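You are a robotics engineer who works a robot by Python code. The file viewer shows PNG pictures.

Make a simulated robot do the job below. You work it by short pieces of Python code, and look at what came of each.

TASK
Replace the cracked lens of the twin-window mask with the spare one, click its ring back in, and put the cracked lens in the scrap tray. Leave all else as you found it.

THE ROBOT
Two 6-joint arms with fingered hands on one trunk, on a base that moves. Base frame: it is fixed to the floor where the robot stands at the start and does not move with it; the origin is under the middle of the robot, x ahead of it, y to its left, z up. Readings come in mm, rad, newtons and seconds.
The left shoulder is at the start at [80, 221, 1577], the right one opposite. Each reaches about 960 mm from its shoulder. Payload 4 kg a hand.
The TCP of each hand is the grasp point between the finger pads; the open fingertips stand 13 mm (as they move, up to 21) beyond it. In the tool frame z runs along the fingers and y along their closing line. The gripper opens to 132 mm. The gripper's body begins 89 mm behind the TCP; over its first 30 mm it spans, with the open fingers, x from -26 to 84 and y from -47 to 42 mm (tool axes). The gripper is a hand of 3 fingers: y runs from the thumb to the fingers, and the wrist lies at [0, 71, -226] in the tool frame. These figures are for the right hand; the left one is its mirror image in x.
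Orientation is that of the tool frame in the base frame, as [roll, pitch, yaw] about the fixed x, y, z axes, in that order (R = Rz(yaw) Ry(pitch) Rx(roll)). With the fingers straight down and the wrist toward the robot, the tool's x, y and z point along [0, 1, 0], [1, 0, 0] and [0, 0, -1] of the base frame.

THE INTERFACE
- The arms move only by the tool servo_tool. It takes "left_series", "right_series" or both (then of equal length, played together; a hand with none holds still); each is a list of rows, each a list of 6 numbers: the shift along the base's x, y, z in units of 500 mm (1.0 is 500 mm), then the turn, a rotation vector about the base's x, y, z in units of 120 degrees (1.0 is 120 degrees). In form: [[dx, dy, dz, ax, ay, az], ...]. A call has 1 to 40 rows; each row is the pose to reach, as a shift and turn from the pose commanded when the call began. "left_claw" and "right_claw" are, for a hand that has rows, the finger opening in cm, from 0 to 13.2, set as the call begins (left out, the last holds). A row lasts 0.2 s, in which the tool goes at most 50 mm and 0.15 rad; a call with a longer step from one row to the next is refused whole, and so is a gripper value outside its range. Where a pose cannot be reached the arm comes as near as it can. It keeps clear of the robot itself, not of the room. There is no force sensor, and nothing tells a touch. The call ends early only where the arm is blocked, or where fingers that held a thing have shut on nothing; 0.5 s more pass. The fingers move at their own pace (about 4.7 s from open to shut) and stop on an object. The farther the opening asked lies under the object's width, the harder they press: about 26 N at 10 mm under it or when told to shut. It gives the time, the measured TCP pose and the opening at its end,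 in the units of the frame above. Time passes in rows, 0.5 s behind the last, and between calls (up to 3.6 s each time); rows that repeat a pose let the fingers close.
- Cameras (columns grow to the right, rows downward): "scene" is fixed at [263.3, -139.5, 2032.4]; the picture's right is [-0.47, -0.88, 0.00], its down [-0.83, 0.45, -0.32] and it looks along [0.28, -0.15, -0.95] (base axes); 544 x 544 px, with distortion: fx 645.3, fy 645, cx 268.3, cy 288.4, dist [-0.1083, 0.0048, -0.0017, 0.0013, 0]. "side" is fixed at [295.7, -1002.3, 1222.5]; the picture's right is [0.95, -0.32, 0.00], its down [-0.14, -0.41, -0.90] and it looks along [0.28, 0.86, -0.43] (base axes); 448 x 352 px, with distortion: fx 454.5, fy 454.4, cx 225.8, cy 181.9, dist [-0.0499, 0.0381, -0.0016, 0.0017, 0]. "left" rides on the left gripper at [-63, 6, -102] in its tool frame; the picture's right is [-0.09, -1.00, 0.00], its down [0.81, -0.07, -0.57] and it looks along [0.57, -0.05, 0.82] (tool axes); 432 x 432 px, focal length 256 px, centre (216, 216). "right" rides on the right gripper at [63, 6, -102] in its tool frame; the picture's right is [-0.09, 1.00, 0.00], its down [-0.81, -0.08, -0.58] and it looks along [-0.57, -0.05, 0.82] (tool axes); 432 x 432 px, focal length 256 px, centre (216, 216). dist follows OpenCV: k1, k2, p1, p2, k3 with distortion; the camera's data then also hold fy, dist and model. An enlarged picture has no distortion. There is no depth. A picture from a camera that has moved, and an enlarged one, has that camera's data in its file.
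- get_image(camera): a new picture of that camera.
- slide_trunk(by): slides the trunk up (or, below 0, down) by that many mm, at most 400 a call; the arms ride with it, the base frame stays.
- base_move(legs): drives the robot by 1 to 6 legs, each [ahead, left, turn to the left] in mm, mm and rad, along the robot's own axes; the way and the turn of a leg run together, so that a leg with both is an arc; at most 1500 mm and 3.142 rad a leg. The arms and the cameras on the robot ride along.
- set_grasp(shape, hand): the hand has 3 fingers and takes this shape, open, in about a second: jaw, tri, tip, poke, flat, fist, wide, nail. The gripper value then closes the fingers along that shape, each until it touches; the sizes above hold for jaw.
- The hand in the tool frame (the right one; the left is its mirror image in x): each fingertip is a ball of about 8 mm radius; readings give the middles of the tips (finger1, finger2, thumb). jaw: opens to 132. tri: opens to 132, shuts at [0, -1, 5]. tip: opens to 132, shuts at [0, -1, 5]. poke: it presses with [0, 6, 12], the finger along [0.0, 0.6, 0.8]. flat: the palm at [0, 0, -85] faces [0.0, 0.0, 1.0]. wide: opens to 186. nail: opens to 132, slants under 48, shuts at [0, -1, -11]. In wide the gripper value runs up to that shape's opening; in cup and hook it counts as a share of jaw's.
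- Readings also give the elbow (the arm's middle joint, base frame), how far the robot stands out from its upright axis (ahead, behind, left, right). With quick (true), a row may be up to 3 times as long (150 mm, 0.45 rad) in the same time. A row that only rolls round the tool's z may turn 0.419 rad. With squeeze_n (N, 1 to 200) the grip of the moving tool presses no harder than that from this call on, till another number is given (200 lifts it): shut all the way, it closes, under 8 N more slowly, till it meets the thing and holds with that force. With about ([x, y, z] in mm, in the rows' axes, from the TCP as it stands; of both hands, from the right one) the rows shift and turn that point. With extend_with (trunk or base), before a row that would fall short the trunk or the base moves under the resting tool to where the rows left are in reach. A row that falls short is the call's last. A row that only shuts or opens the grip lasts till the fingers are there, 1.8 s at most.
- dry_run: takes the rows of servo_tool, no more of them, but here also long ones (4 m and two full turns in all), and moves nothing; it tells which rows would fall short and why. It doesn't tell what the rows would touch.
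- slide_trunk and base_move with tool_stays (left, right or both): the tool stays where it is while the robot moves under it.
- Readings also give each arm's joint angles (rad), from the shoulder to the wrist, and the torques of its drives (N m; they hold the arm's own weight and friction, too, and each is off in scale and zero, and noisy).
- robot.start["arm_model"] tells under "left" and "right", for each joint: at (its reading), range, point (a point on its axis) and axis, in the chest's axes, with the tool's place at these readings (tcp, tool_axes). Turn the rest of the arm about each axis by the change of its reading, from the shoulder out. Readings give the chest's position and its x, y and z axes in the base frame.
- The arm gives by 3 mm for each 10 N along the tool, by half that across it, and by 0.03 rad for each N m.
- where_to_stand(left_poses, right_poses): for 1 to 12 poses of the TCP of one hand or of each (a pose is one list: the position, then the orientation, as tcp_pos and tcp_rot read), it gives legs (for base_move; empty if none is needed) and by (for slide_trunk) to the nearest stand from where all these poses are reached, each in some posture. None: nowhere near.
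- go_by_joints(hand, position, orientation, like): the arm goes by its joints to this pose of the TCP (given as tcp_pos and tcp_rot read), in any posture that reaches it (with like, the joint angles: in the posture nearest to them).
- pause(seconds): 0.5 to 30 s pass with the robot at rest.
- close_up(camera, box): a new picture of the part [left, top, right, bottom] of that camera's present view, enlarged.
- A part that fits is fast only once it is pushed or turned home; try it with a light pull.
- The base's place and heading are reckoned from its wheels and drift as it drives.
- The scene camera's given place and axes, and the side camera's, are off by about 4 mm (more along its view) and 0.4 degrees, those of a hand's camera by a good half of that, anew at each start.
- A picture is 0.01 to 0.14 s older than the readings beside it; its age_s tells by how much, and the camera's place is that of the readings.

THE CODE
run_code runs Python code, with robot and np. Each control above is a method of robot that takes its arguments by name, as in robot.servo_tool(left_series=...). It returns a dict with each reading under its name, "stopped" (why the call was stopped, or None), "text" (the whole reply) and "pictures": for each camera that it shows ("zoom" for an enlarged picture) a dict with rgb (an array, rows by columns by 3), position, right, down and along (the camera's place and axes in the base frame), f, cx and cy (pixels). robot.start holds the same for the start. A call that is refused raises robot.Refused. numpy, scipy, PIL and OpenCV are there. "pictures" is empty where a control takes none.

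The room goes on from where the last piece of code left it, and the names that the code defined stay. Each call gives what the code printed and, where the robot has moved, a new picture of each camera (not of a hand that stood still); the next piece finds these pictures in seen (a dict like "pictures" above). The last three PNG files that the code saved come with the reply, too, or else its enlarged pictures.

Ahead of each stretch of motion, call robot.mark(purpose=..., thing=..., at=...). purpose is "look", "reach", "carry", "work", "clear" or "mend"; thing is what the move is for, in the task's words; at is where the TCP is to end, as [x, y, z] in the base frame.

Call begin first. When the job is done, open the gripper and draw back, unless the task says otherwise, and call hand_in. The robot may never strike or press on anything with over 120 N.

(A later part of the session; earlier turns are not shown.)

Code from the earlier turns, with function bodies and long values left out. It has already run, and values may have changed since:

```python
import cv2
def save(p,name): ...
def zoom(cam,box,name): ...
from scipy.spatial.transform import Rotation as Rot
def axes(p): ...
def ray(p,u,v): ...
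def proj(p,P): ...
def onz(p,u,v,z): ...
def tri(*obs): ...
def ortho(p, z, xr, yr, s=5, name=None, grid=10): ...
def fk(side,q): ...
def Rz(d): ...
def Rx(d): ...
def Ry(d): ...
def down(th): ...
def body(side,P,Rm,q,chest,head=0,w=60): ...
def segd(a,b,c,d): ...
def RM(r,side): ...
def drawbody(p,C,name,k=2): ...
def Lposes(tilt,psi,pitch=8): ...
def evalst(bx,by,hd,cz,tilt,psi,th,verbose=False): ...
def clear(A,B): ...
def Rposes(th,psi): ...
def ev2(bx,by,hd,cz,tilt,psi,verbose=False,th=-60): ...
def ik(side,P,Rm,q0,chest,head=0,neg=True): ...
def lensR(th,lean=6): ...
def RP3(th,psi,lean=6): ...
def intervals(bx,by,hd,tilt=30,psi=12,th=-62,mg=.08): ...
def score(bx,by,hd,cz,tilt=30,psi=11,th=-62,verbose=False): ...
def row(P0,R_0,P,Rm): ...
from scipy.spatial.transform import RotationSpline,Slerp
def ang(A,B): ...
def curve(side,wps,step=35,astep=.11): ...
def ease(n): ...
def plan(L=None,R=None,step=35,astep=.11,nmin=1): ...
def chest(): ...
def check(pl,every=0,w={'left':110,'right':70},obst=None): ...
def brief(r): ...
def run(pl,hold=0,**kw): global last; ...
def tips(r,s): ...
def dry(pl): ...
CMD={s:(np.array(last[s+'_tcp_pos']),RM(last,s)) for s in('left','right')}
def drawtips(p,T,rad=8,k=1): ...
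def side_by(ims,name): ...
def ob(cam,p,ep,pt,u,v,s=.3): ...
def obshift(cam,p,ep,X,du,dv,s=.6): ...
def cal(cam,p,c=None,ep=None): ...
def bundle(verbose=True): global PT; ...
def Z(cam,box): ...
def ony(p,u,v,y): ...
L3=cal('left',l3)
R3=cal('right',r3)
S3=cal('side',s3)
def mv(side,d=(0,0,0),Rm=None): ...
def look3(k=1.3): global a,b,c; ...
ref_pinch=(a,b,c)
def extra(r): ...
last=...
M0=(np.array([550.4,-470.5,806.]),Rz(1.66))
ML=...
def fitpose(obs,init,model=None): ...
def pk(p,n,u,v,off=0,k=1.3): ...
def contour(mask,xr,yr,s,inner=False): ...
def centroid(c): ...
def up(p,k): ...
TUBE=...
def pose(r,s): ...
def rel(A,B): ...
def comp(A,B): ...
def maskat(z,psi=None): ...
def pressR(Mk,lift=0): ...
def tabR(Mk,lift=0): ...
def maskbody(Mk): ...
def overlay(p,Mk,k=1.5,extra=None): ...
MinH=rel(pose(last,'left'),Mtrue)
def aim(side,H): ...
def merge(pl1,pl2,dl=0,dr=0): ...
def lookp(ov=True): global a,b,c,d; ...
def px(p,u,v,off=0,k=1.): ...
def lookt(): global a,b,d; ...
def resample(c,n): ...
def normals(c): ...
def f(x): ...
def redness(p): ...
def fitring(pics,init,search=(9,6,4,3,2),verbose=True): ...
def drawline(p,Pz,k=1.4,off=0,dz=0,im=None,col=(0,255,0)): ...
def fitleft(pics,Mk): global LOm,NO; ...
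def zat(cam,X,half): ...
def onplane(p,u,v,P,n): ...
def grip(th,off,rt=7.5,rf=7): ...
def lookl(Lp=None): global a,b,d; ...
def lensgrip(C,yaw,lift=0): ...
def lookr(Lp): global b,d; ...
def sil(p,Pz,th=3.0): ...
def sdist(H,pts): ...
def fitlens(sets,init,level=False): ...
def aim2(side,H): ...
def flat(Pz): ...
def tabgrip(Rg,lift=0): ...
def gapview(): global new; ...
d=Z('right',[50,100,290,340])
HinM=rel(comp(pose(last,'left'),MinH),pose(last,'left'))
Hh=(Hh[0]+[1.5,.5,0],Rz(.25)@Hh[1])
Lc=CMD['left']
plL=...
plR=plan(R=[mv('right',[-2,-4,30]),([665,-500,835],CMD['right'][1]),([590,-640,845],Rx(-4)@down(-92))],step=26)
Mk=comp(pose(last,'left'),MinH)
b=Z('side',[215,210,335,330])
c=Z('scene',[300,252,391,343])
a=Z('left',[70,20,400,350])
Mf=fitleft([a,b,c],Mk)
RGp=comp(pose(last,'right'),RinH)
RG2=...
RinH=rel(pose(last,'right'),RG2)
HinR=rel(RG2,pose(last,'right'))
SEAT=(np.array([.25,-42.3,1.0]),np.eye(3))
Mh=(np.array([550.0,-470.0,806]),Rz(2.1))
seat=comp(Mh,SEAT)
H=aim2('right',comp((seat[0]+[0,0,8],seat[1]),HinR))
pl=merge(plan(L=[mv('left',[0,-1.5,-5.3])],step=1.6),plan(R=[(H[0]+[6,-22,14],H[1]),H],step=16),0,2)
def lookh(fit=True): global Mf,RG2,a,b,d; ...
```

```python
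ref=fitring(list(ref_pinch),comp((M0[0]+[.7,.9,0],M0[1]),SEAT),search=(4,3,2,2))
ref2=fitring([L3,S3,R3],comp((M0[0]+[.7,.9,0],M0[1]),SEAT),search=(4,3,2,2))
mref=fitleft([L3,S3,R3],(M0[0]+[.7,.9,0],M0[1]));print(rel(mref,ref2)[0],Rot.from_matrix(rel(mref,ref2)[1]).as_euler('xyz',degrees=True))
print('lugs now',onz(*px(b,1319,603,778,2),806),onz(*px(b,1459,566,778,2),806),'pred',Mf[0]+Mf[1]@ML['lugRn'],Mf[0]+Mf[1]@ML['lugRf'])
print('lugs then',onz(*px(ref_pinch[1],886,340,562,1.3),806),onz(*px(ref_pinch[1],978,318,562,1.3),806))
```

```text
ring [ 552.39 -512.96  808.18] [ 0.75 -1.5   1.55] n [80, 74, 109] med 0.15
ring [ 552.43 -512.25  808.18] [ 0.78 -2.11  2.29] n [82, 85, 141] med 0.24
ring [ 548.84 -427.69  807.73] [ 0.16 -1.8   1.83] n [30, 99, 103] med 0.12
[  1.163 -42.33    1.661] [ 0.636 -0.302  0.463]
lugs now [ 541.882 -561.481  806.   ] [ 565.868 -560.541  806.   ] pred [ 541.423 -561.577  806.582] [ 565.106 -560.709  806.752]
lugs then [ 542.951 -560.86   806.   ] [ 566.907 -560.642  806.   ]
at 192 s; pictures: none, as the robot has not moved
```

```python
def ringto(z,gain=1.):
    global RinH
    RinH=rel(pose(last,'right'),RG2)
    T=comp(Mf,(np.array([.9,-42.35,z]),Rot.from_euler('xyz',[.3,-.1,.35],degrees=True).as_matrix()))
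    return aim2('right',comp(T,rel(RG2,pose(last,'right'))))
run(plan(R=[ringto(4.6)],step=1.6))
lookh()
```

```text
t 194.9 stopped None chest z 1469.6
left [542.4, -465.8, 801.9] err [-1.8  1.2  2.3] [-0.48  0.08 -0.09] w 85.2 tips [[-12.0, 54.0, 5.0], [12.4, 45.8, 4.8], [-0.1, -51.8, 2.9]] 
   q [-1.049, 0.51, 0.0, 0.653, -1.016, -0.585, -1.147] tq [-0.7, 17.21, 0.5, 6.69, -0.27, 0.04, -0.2]
right [553.2, -536.6, 824.8] err [-0.1  1.1 -0.5] [-0.08 -0.08 -0.73] w 0.2 tips [[12.1, 8.9, 5.9], [-11.9, 9.1, 5.1], [0.2, -6.0, 3.8]] 
   q [0.569, 0.171, 0.0, 1.36, 0.55, -1.883, 1.047] tq [-1.16, 8.06, 0.12, 4.01, 0.39, -0.32, 0.01]
TEXT: ["right joints allow a turn about the tool's z of: [1.92, -0.175]"]
ring [ 551.97 -511.04  811.83] [2.68 2.78 1.03] n [120, 72, 117] med 0.2
ring [ 548.3  -427.18  806.75] [-0.14 -0.33  1.7 ] n [144, 110, 98] med 0.26
mask [ 549.308 -469.474  805.847] ring in mask [  1.46  -41.641   5.877] [ 2.81   3.107 -0.665]
at 196 s; pictures: scene, right, side, a.png, b.png
```

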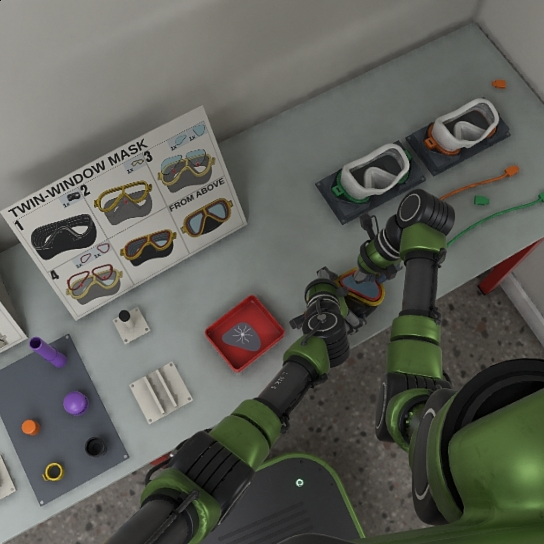

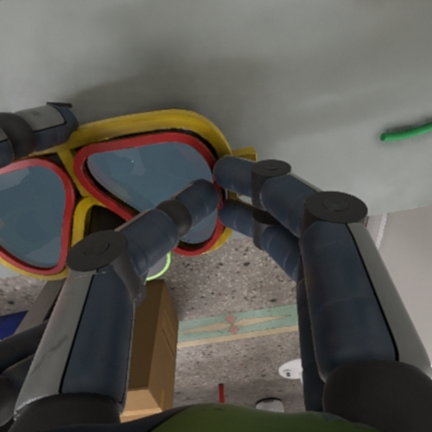

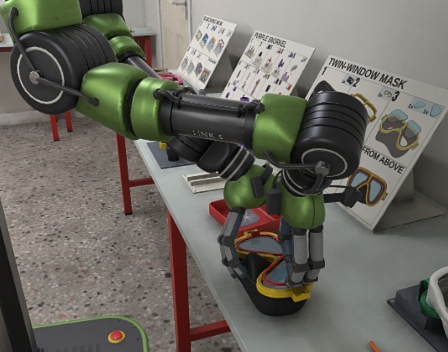

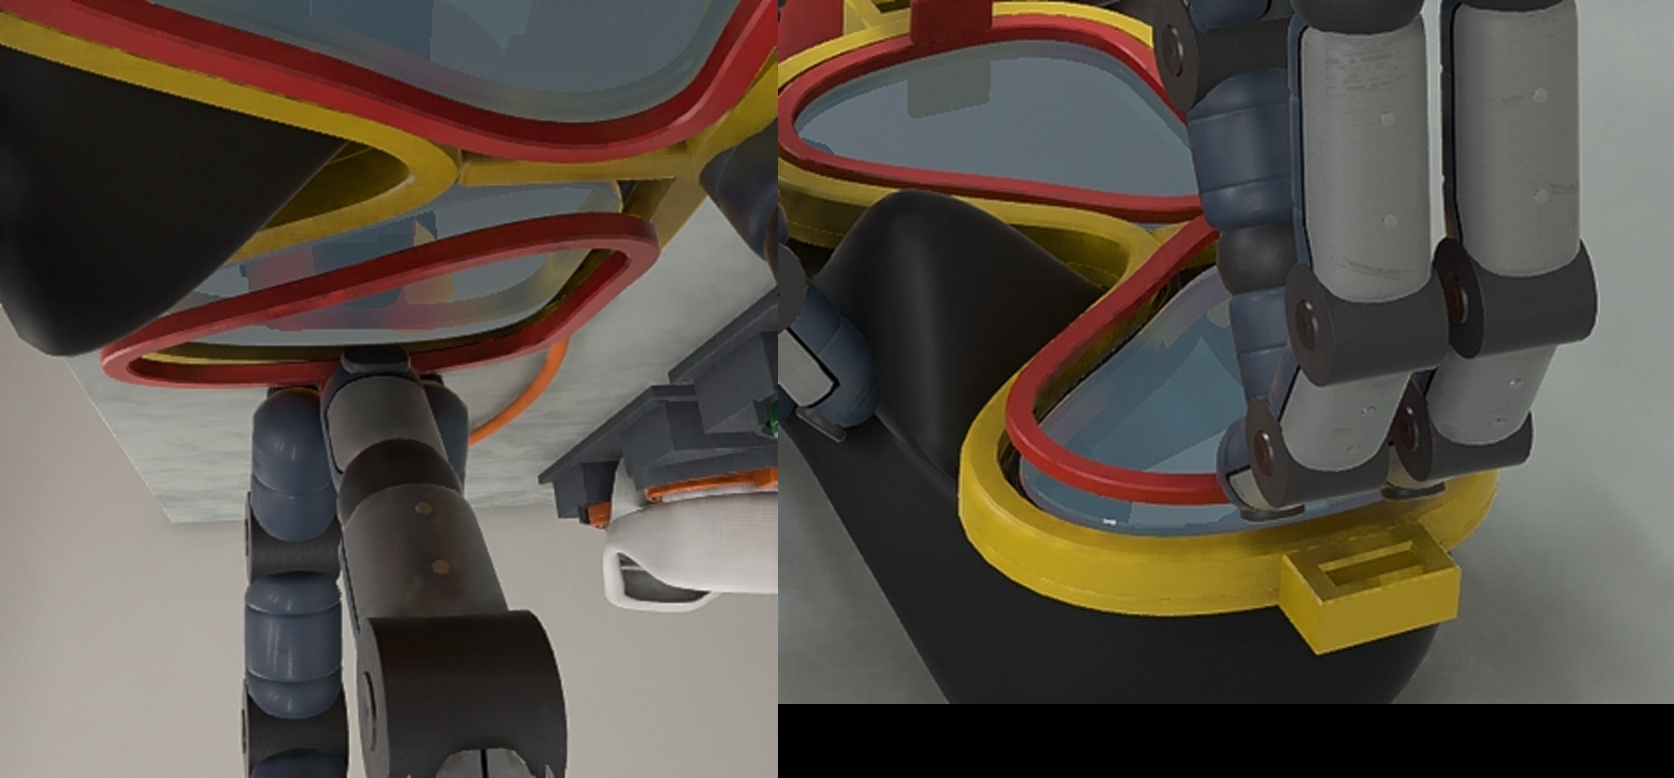

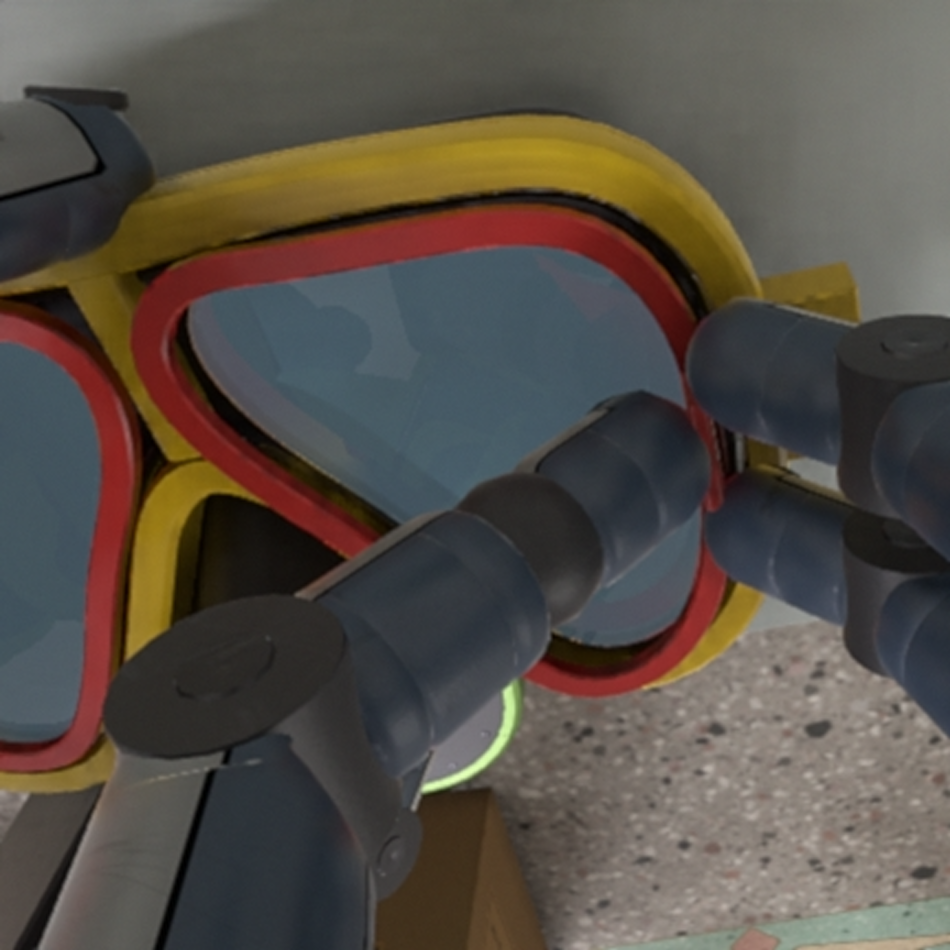

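```python
RinH=rel(pose(last,'right'),RG2)
run(plan(R=[mv('right',[-.3,-.8,-3.0],Rz(.8)@CMD['right'][1])],step=1.2))
lookh()
```

```text
t 198.8 stopped None chest z 1469.6
left [542.4, -465.7, 801.9] err [-1.8  1.3  2.3] [-0.48  0.08 -0.09] w 85.2 tips [[-12.0, 54.0, 5.0], [12.4, 45.8, 4.8], [-0.1, -51.8, 2.9]] 
   q [-1.049, 0.51, 0.0, 0.653, -1.016, -0.585, -1.147] tq [-0.67, 17.63, 0.25, 6.71, -0.4, 0.11, -0.18]
right [552.3, -537.9, 822.6] err [-0.7  0.6  0.3] [ 0.05  0.14 -0.27] w 0.2 tips [[11.1, 8.8, 4.9], [-11.9, 9.1, 5.1], [0.2, -6.0, 3.8]] 
   q [0.571, 0.178, 0.0, 1.342, 0.543, -1.888, 1.025] tq [-1.14, 8.32, -0.03, 3.88, 0.27, -0.15, 0.04]
TEXT: ["right joints allow a turn about the tool's z of: [1.92, -0.175]"]
ring [ 552.43 -513.67  809.12] [2.5  0.65 2.59] n [112, 74, 111] med 0.19
ring [ 548.76 -427.03  806.65] [-0.44 -0.28  2.49] n [144, 106, 92] med 0.3
mask [ 550.357 -469.311  805.967] ring in mask [  0.157 -44.435   2.814] [2.936 0.931 0.107]
at 200 s; pictures: scene, side, a.png, b.png
```

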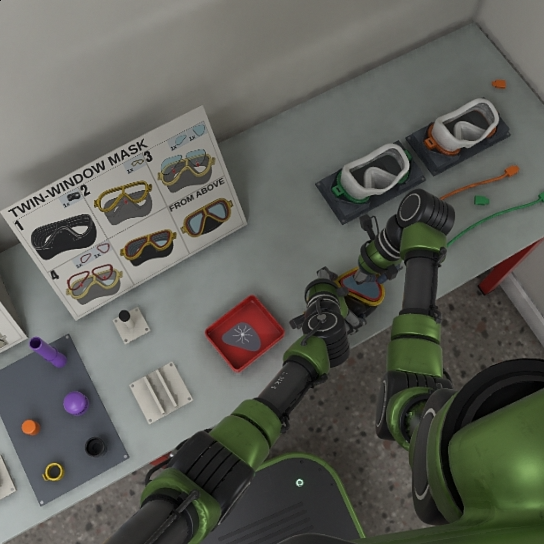

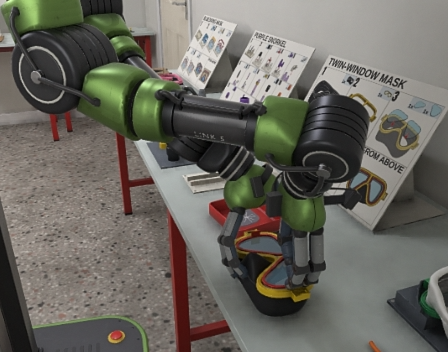

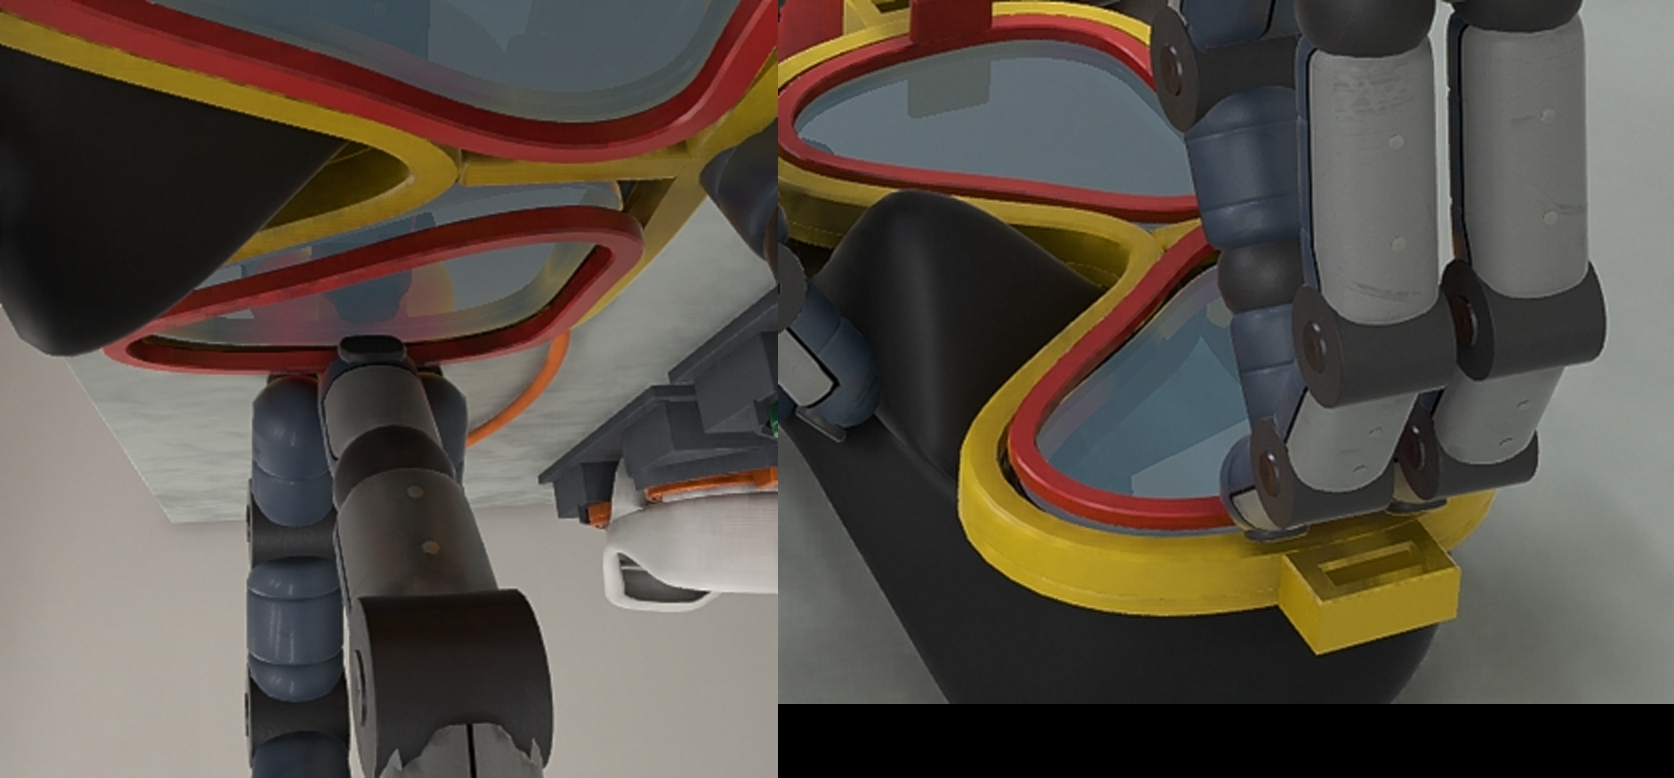

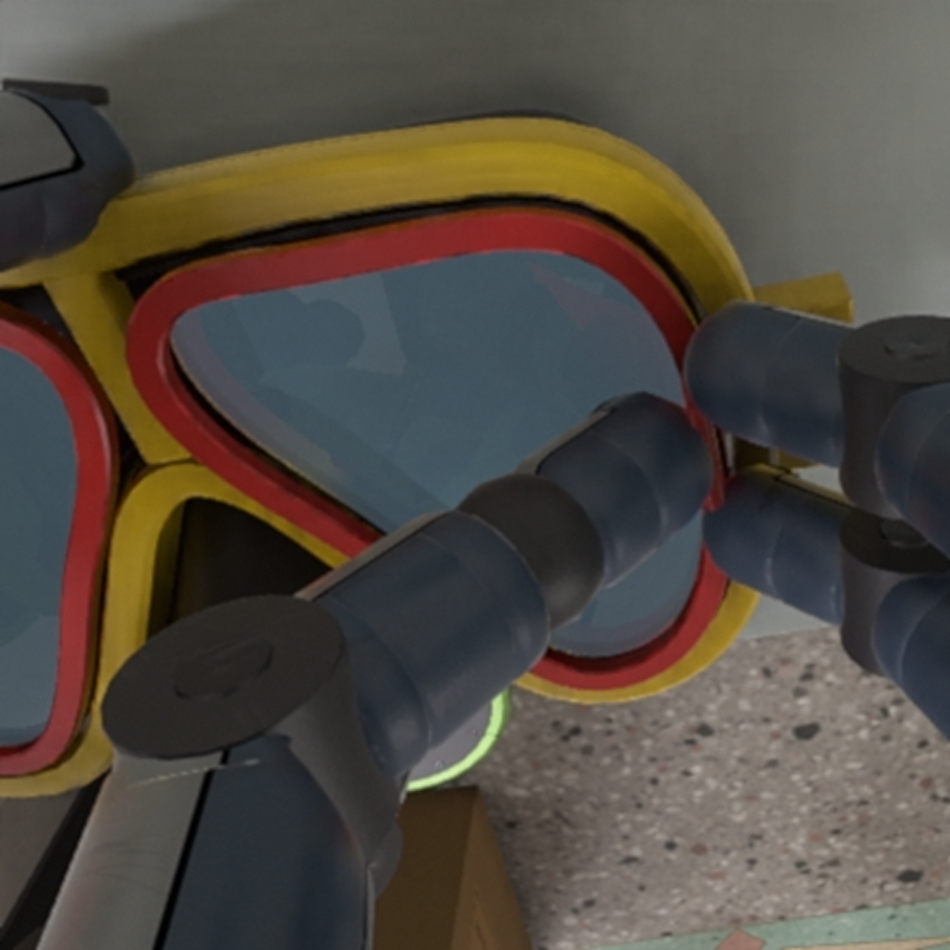

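```python
e=Z('right',[165,135,285,255]);e2=Z('side',[255,255,330,314]);e3=Z('scene',[318,245,409,336])
side_by([up(e,2),up(e2,2)],'a.png');ortho(e3,810,(495,600),(-560,-455),8,'b.png');
```

```text
at 202 s; pictures: a.png, b.png
```

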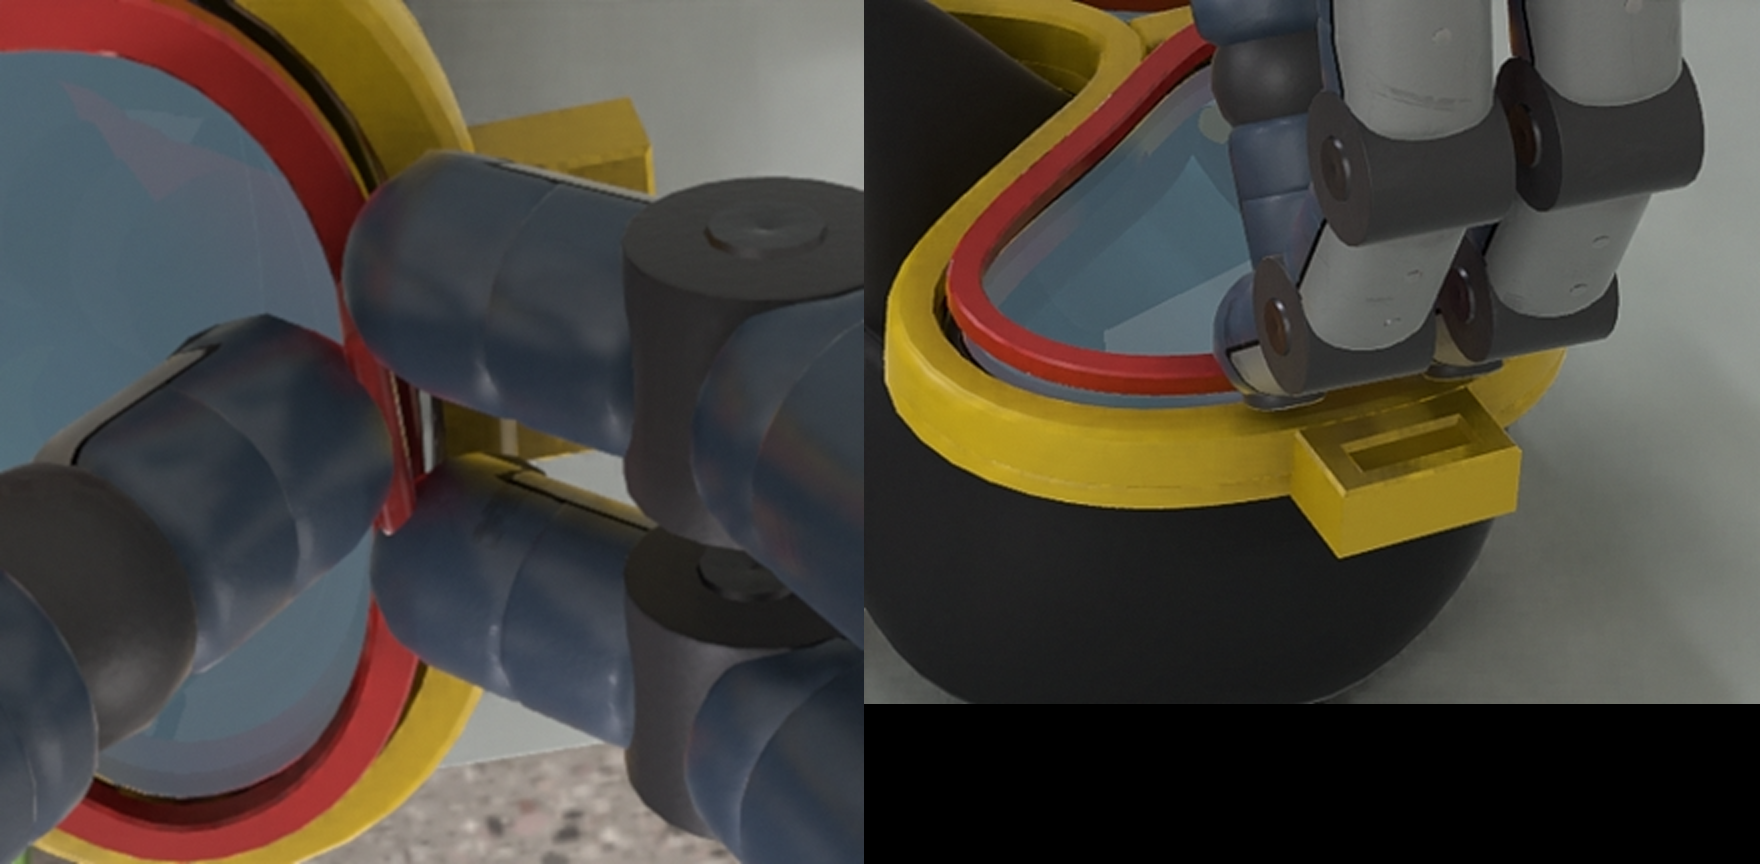

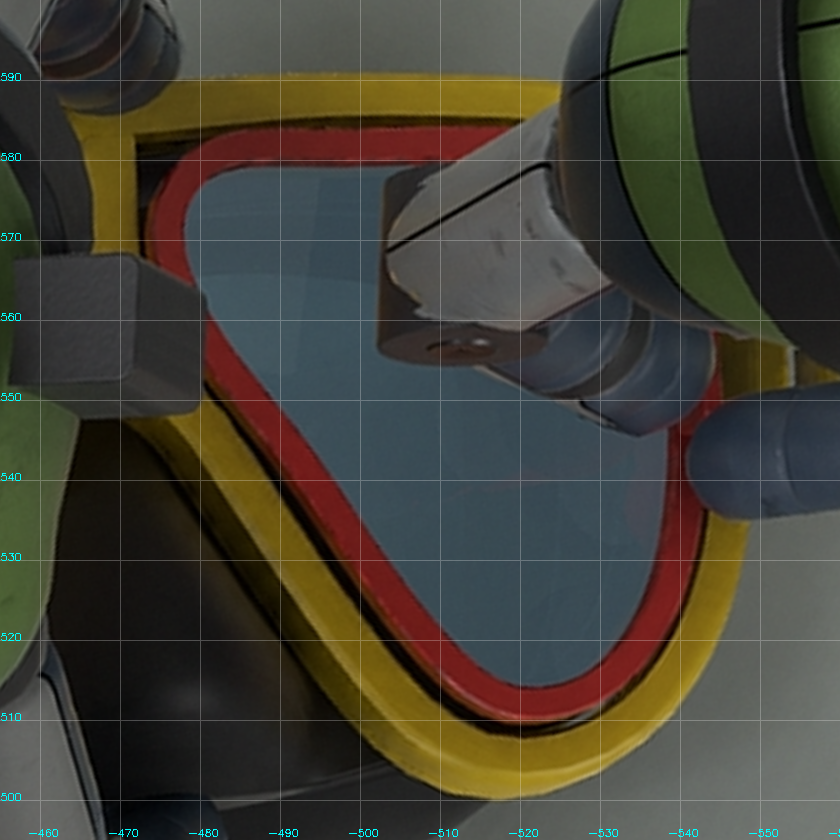

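```python
run(plan(R=[mv('right',[0,0,-1.6])],step=.9))
RinH=rel(pose(last,'right'),(RG2[0]+[0,1,-1],RG2[1]))
lookh();pre_rel=(a,b,d)
robot.mark(purpose='clear',thing='ring',at=(CMD['right'][0]+[0,0,5]).round(1).tolist())
run({'right':[mv('right')]},hold=1,right_claw=2.4)
lookh();side_by([up(pre_rel[0],1.8),up(pre_rel[1],2)],'c.png')
```

```text
t 204.9 stopped None chest z 1470.7
left [542.4, -465.9, 801.9] err [-1.8  1.1  2.3] [-0.37  0.07 -0.04] w 85.1 tips [[-12.0, 54.0, 5.0], [12.4, 45.8, 4.8], [-0.1, -51.8, 2.9]] 
   q [-1.051, 0.513, 0.0, 0.648, -1.018, -0.585, -1.143] tq [-0.97, 18.73, 0.09, 6.42, -0.42, 0.23, -0.07]
right [553.2, -538.2, 821.0] err [0.2 0.3 0.3] [ 0.05  0.14 -0.27] w 0.2 tips [[12.0, 8.9, 4.6], [-12.2, 7.8, 5.1], [0.2, -6.0, 3.8]] 
   q [0.571, 0.18, 0.0, 1.335, 0.543, -1.883, 1.023] tq [-0.85, 7.98, -0.02, 3.68, 0.35, -0.19, 0.12]
TEXT: ["right joints allow a turn about the tool's z of: [1.92, -0.175]"]
ring [ 551.67 -512.84  808.11] [ 1.42 -0.09  2.72] n [116, 74, 112] med 0.27
ring [ 548.41 -427.21  806.71] [-0.31 -0.41  2.05] n [144, 111, 92] med 0.25
mask [ 549.675 -469.495  805.938] ring in mask [  0.462 -43.401   1.935] [1.734 0.32  0.678]
t 207.7 stopped None chest z 1470.7
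left [542.3, -466.2, 801.9] err [-1.9  0.8  2.3] [-0.48  0.08 -0.09] w 85.2 tips [[-12.0, 54.0, 5.0], [12.4, 45.8, 4.8], [-0.1, -51.8, 2.9]] 
   q [-1.051, 0.515, 0.0, 0.644, -1.021, -0.583, -1.14] tq [-0.54, 18.05, 0.2, 6.97, -0.3, 0.09, -0.13]
right [553.3, -536.0, 821.5] err [0.3 2.5 0.8] [ 0.27  0.08 -0.33] w 26.1 tips [[11.5, 19.8, 5.0], [-11.9, 19.3, 5.3], [0.6, -23.1, 4.2]] 
   q [0.571, 0.182, 0.0, 1.335, 0.545, -1.885, 1.025] tq [-0.62, 8.18, 0.23, 3.8, 0.08, 0.05, 0.11]
TEXT: ["right joints allow a turn about the tool's z of: [1.92, -0.175]"]
ring [ 551.8  -512.72  807.91] [ 0.2  -0.21  3.29] n [120, 75, 142] med 0.26
ring [ 548.48 -427.54  806.67] [-0.3  -0.44  1.77] n [144, 105, 66] med 0.23
mask [ 549.537 -469.831  805.891] ring in mask [  0.952 -42.945   1.788] [0.516 0.226 1.518]
at 209 s; pictures: scene, right, side, a.png, b.png, c.png
```

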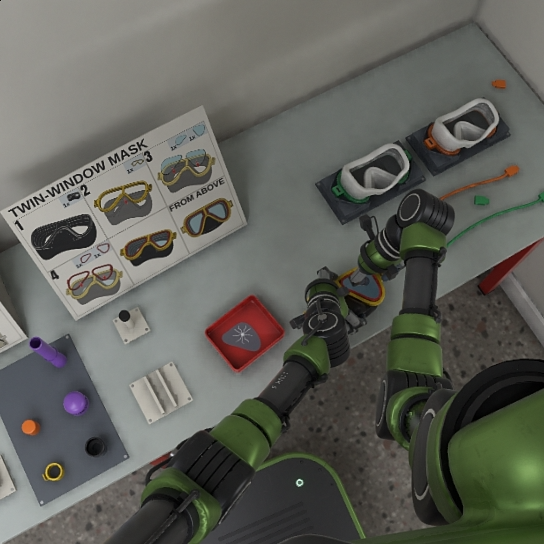

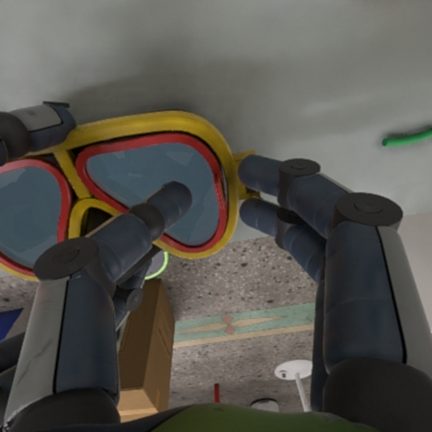

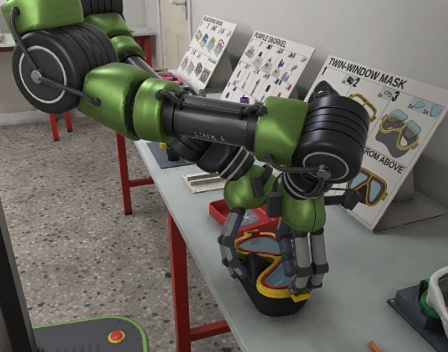

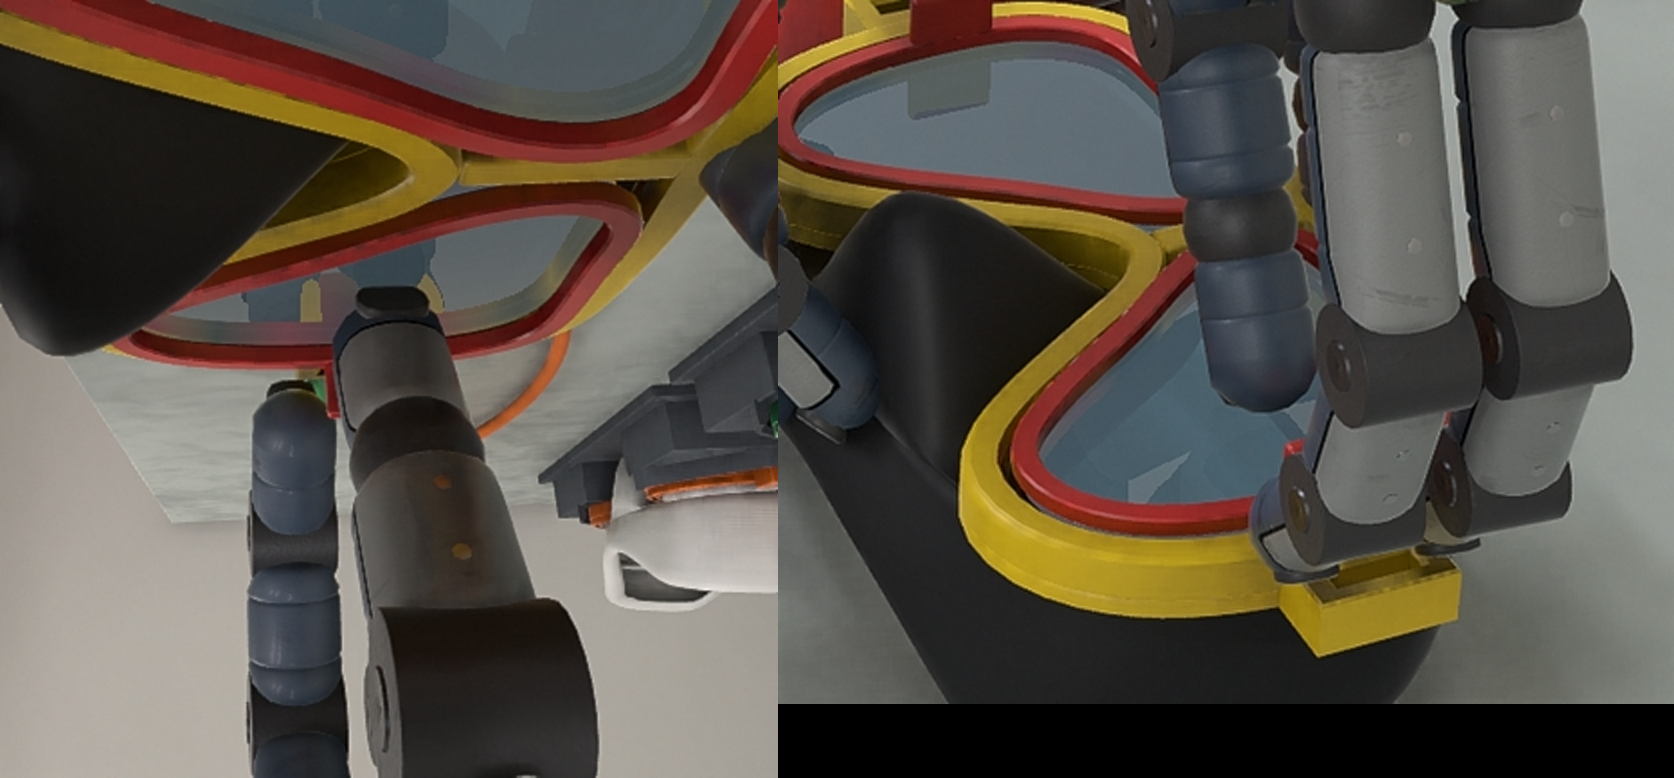

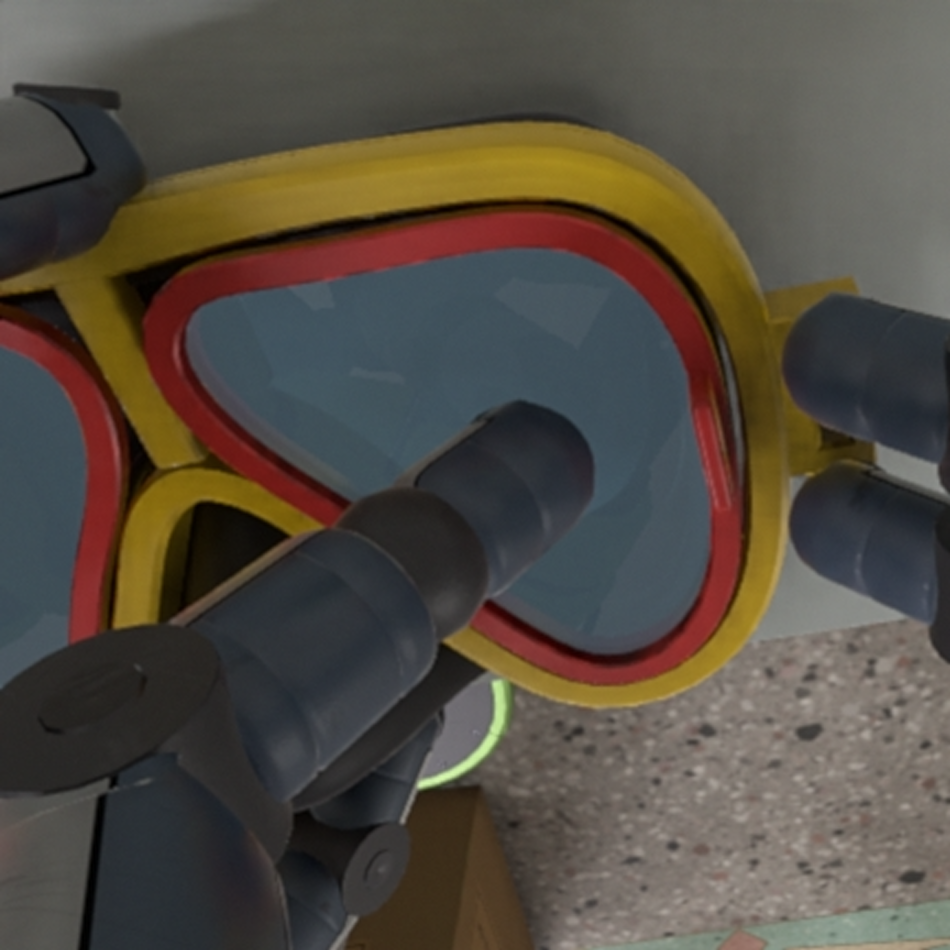

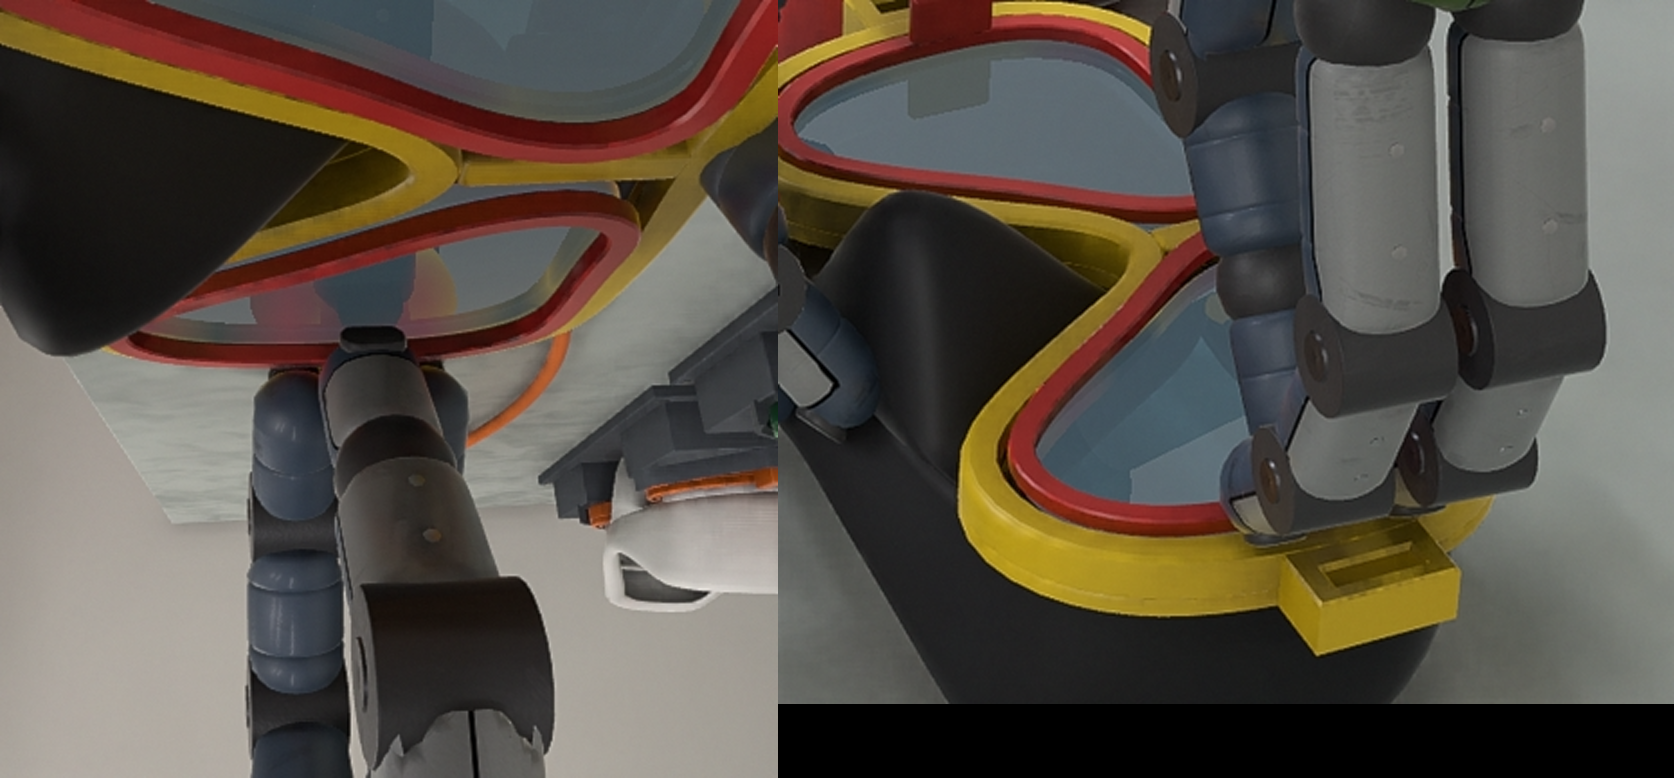

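```python
loose=(a,b,d);RGl=(np.array([552.0,-512.2,808.3]),Rz(2.5));Rtab=CMD['right']
def presspts(th,off):
    g,x,y=grip(th,off,0,0);return g,x,y
for th in(-155,-160,-165):
    for off in(-3,-1,1,3):
        g,x,y=presspts(th,off);print(th,off,[k[0].round().tolist() for k in g],[round(float(k[1]),1) for k in g])
```

```text
-155 -3 [[-29.0, -23.0], [-39.0, -2.0], [31.0, 18.0]] [35.8, 36.3, -35.1]
-155 -1 [[-26.0, -24.0], [-40.0, -4.0], [30.0, 15.0]] [34.1, 38.3, -34.0]
-155 1 [[-24.0, -25.0], [-41.0, -7.0], [30.0, 13.0]] [32.1, 39.6, -32.9]
-155 3 [[-21.0, -26.0], [-40.0, -9.0], [30.0, 11.0]] [29.8, 40.5, -31.9]
-160 -3 [[-32.0, -21.0], [-35.0, 3.0], [30.0, 14.0]] [37.6, 32.3, -33.4]
-160 -1 [[-30.0, -23.0], [-38.0, -0.0], [30.0, 12.0]] [35.9, 35.9, -32.5]
-160 1 [[-27.0, -24.0], [-40.0, -3.0], [30.0, 10.0]] [34.0, 38.2, -31.7]
-160 3 [[-25.0, -25.0], [-40.0, -5.0], [30.0, 8.0]] [31.7, 39.6, -30.9]
-165 -3 [[-35.0, -19.0], [-30.0, 8.0], [30.0, 11.0]] [38.9, 26.9, -32.0]
-165 -1 [[-33.0, -20.0], [-34.0, 4.0], [30.0, 9.0]] [37.6, 31.8, -31.4]
-165 1 [[-31.0, -22.0], [-37.0, 1.0], [30.0, 7.0]] [35.9, 35.4, -30.9]
-165 3 [[-29.0, -23.0], [-39.0, -1.0], [30.0, 5.0]] [33.9, 37.9, -30.3]
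at 209 s; pictures: none, as the robot has not moved
```

```python
g,x_,y_=presspts(-160,-1);PP=[RGl[0]+RGl[1]@np.r_[k[0],1.5] for k in g]
Rp=RGl[1]@down(-160);Pp=RGl[0]+RGl[1]@np.r_[-1*x_+1.7*y_,1.5+14+4]
H=(Pp+[0,-1,0],Rz(.3)@Rp)
robot.mark(purpose='reach',thing='ring (to press it home)',at=(Pp-[0,0,4]).round(1).tolist())
pl=plan(R=[mv('right',[0,0,16]),((CMD['right'][0]+H[0])/2*[1,1,0]+[0,0,840],down(-125)),(H[0]+[0,0,10],H[1]),H],step=7,astep=.13)
check(pl,w={'left':88,'right':44})
if 'fall short' not in dry(pl): run(pl,right_claw=4.4,squeeze_n=200)
def lookq():
    global a,b,d
    a=Z('left',[140,170,330,360]);b=Z('side',[245,235,330,305]);d=Z('right',[100,80,340,320]);T=tips(last,'right')
    def dots(p,k):
        im=drawtips(p,T,k=k)
        for u,v in (proj(p,np.array(PP))+.5)*k-.5: cv2.circle(im,(int(u),int(v)),2,(0,255,0),-1)
        return im
    side_by([dots(a,2),dots(b,2)],'a.png');side_by([dots(d,2)],'b.png');print(T,np.array(PP))
lookq()
```

```text
right rows 22 joint margin (0.09, 4, 0.01) max dq 0.11 end q [ 0.56 -0.05  0.    1.61  0.63 -1.23  1.98]
arm gap ((18.1, 'th', 'th'), 21)
every row is in reach
right fingertips at the last pose, as now bent (base frame): [[536.0, -531.0, 822.0], [527.0, -509.0, 822.0], [568.0, -505.0, 823.0]]
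t 214.2 stopped None chest z 1470.7
left [542.3, -466.2, 801.9] err [-1.9  0.8  2.3] [-0.48  0.08 -0.09] w 85.2 tips [[-12.0, 54.0, 5.0], [12.4, 45.8, 4.8], [-0.1, -51.8, 2.9]] 
   q [-1.051, 0.515, 0.0, 0.644, -1.021, -0.583, -1.14] tq [-0.61, 18.16, 0.35, 6.43, -0.33, 0.22, -0.09]
right [549.7, -512.4, 828.3] err [-0.3  0.5  0.5] [ 0.05  0.18 -0.24] w 45.1 tips [[12.2, 30.0, 4.8], [-11.6, 29.7, 4.2], [0.0, -30.5, 4.7]] 
   q [0.555, -0.061, 0.0, 1.63, 0.627, -1.237, 1.991] tq [-1.35, 5.37, 0.27, 4.09, 0.54, 0.36, 0.1]
TEXT: ["right joints allow a turn about the tool's z of: [0.698, -1.222]"]
[[ 526.662 -535.173  823.553]
 [ 517.809 -513.08   824.2  ]
 [ 577.85  -500.693  823.521]] [[ 522.997 -536.071  809.8  ]
 [ 513.824 -513.957  809.8  ]
 [ 581.659 -498.803  809.8  ]]
at 215 s; pictures: scene, right, side, a.png, b.png
```

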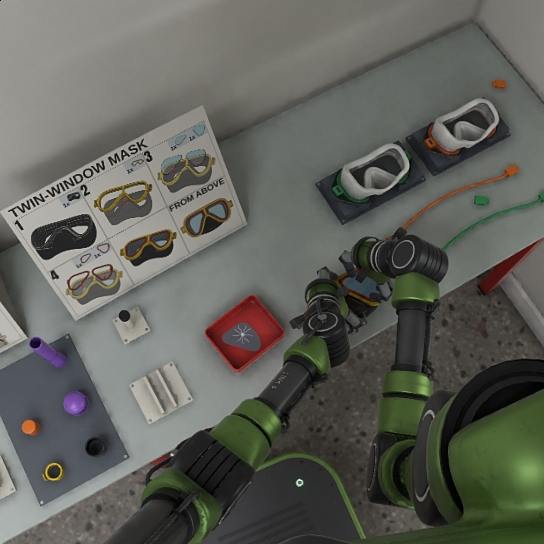

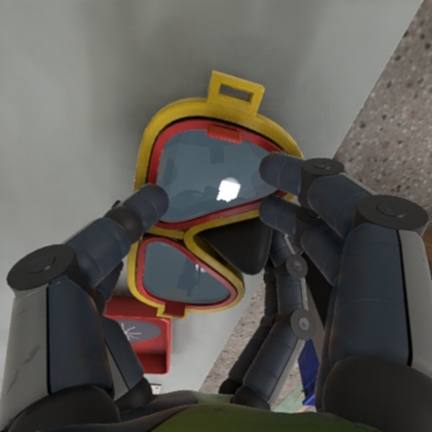

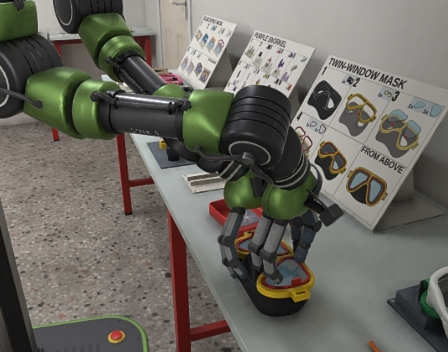

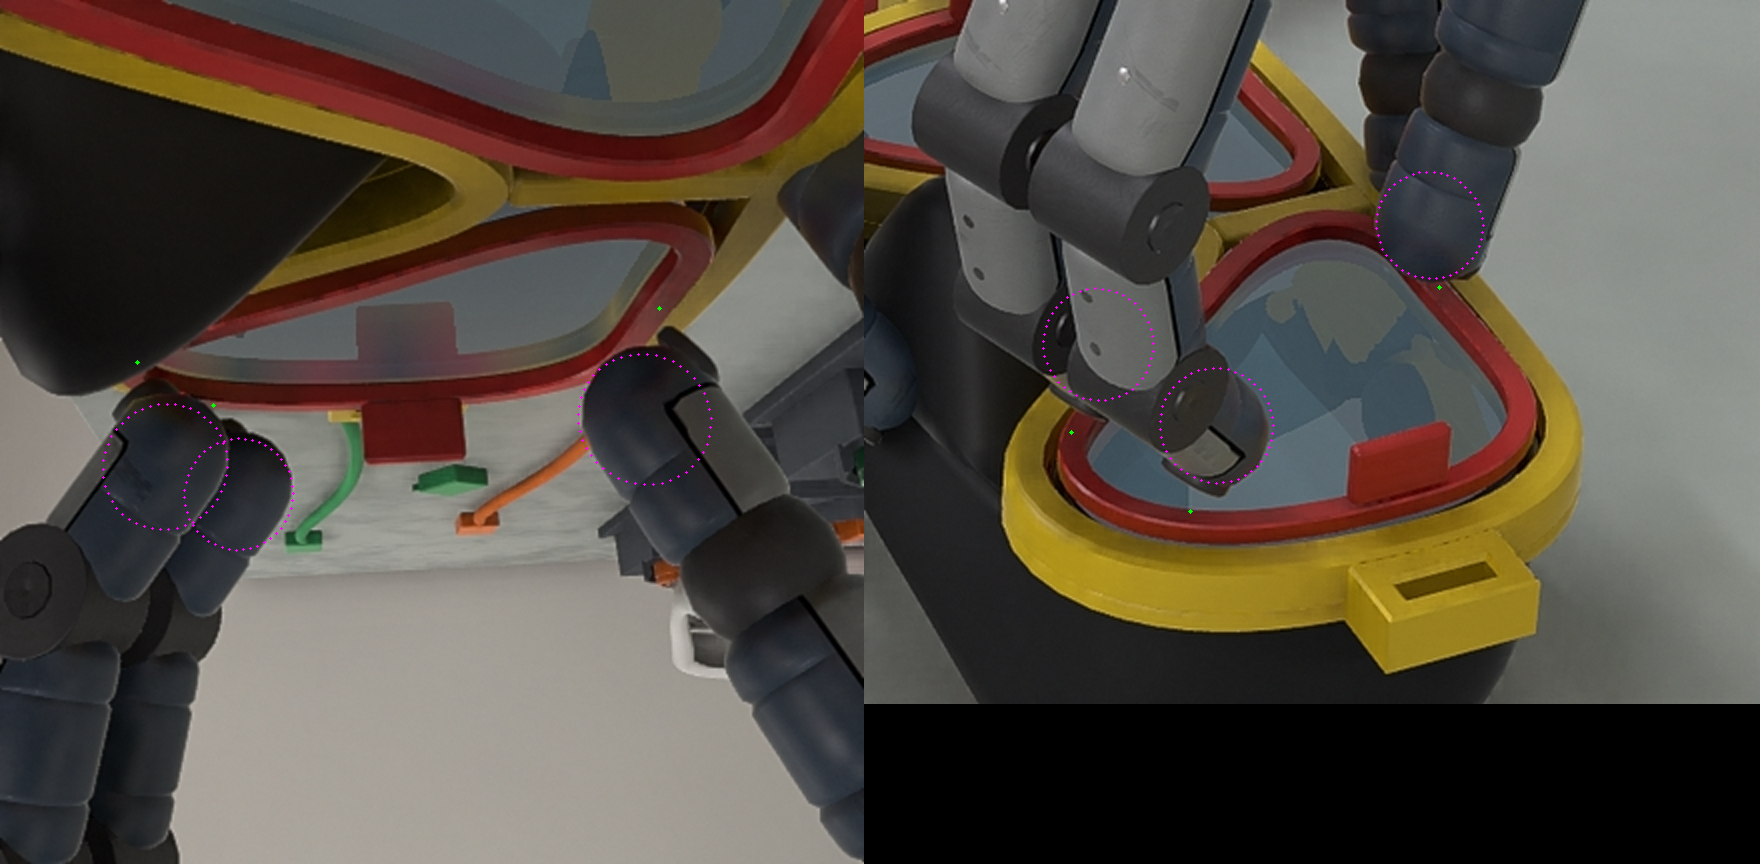

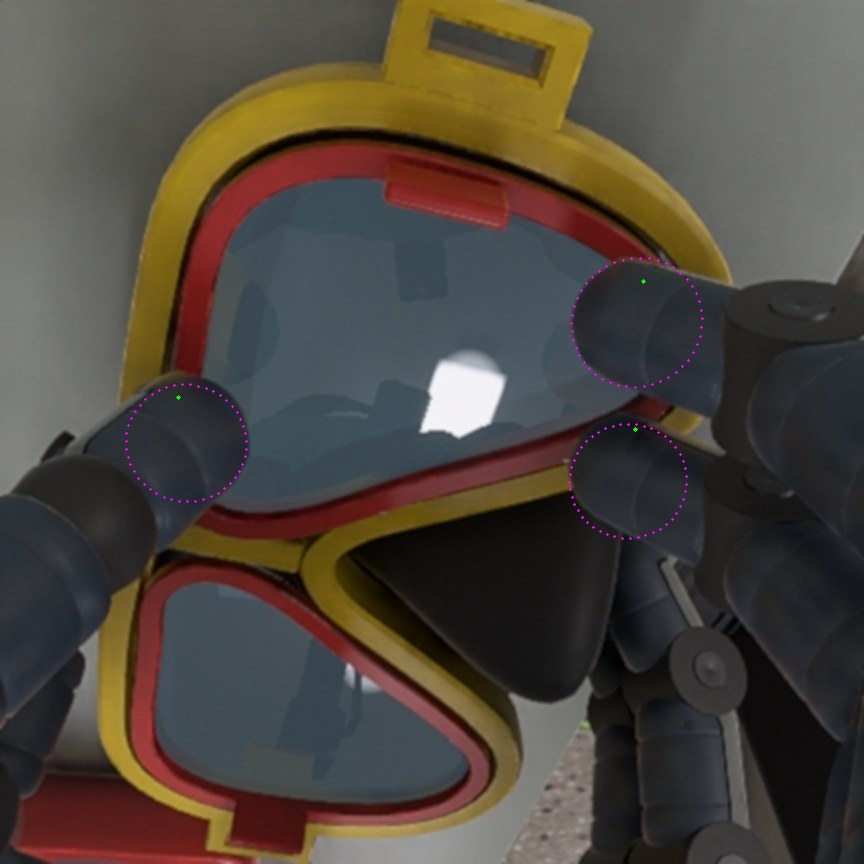

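```python
hover=(a,b,d);Rh=CMD['right'];sh=1.6*Rh[1][:,1]
robot.mark(purpose='work',thing='ring (click it in)',at=(Rh[0]+sh+[0,0,-4]).round(1).tolist())
run({'right':[mv('right',sh*f+[0,0,z]) for f,z in[(.7,-.7),(1,-1.8),(1,-3),(1,-4.5),(1,-6),(1,-7.5),(1,-9)]]})
lookq()
```

```text
t 216.7 stopped None chest z 1469.5
left [542.1, -466.0, 801.9] err [-2.1  1.   2.3] [-0.43 -0.02 -0.04] w 85.1 tips [[-12.0, 54.0, 5.0], [12.4, 45.8, 4.8], [-0.1, -51.8, 2.9]] 
   q [-1.051, 0.518, 0.0, 0.635, -1.03, -0.581, -1.131] tq [-0.57, 18.35, 0.2, 6.29, -0.35, 0.08, -0.13]
right [548.8, -514.1, 824.5] err [ 0.2 -0.6  5.7] [-0.17 -0.04 -0.18] w 43.4 tips [[12.2, 30.0, 4.8], [-11.6, 29.7, 4.2], [0.0, -30.5, 4.7]] 
   q [0.557, -0.059, 0.0, 1.614, 0.63, -1.225, 1.979] tq [-0.75, 2.81, 0.05, 1.54, -0.22, 0.39, 0.0]
TEXT: ["right joints allow a turn about the tool's z of: [0.698, -1.396]"]
[[ 525.803 -536.914  819.754]
 [ 516.926 -514.828  820.283]
 [ 576.957 -502.383  819.782]] [[ 522.997 -536.071  809.8  ]
 [ 513.824 -513.957  809.8  ]
 [ 581.659 -498.803  809.8  ]]
at 217 s; pictures: scene, right, side, a.png, b.png
```

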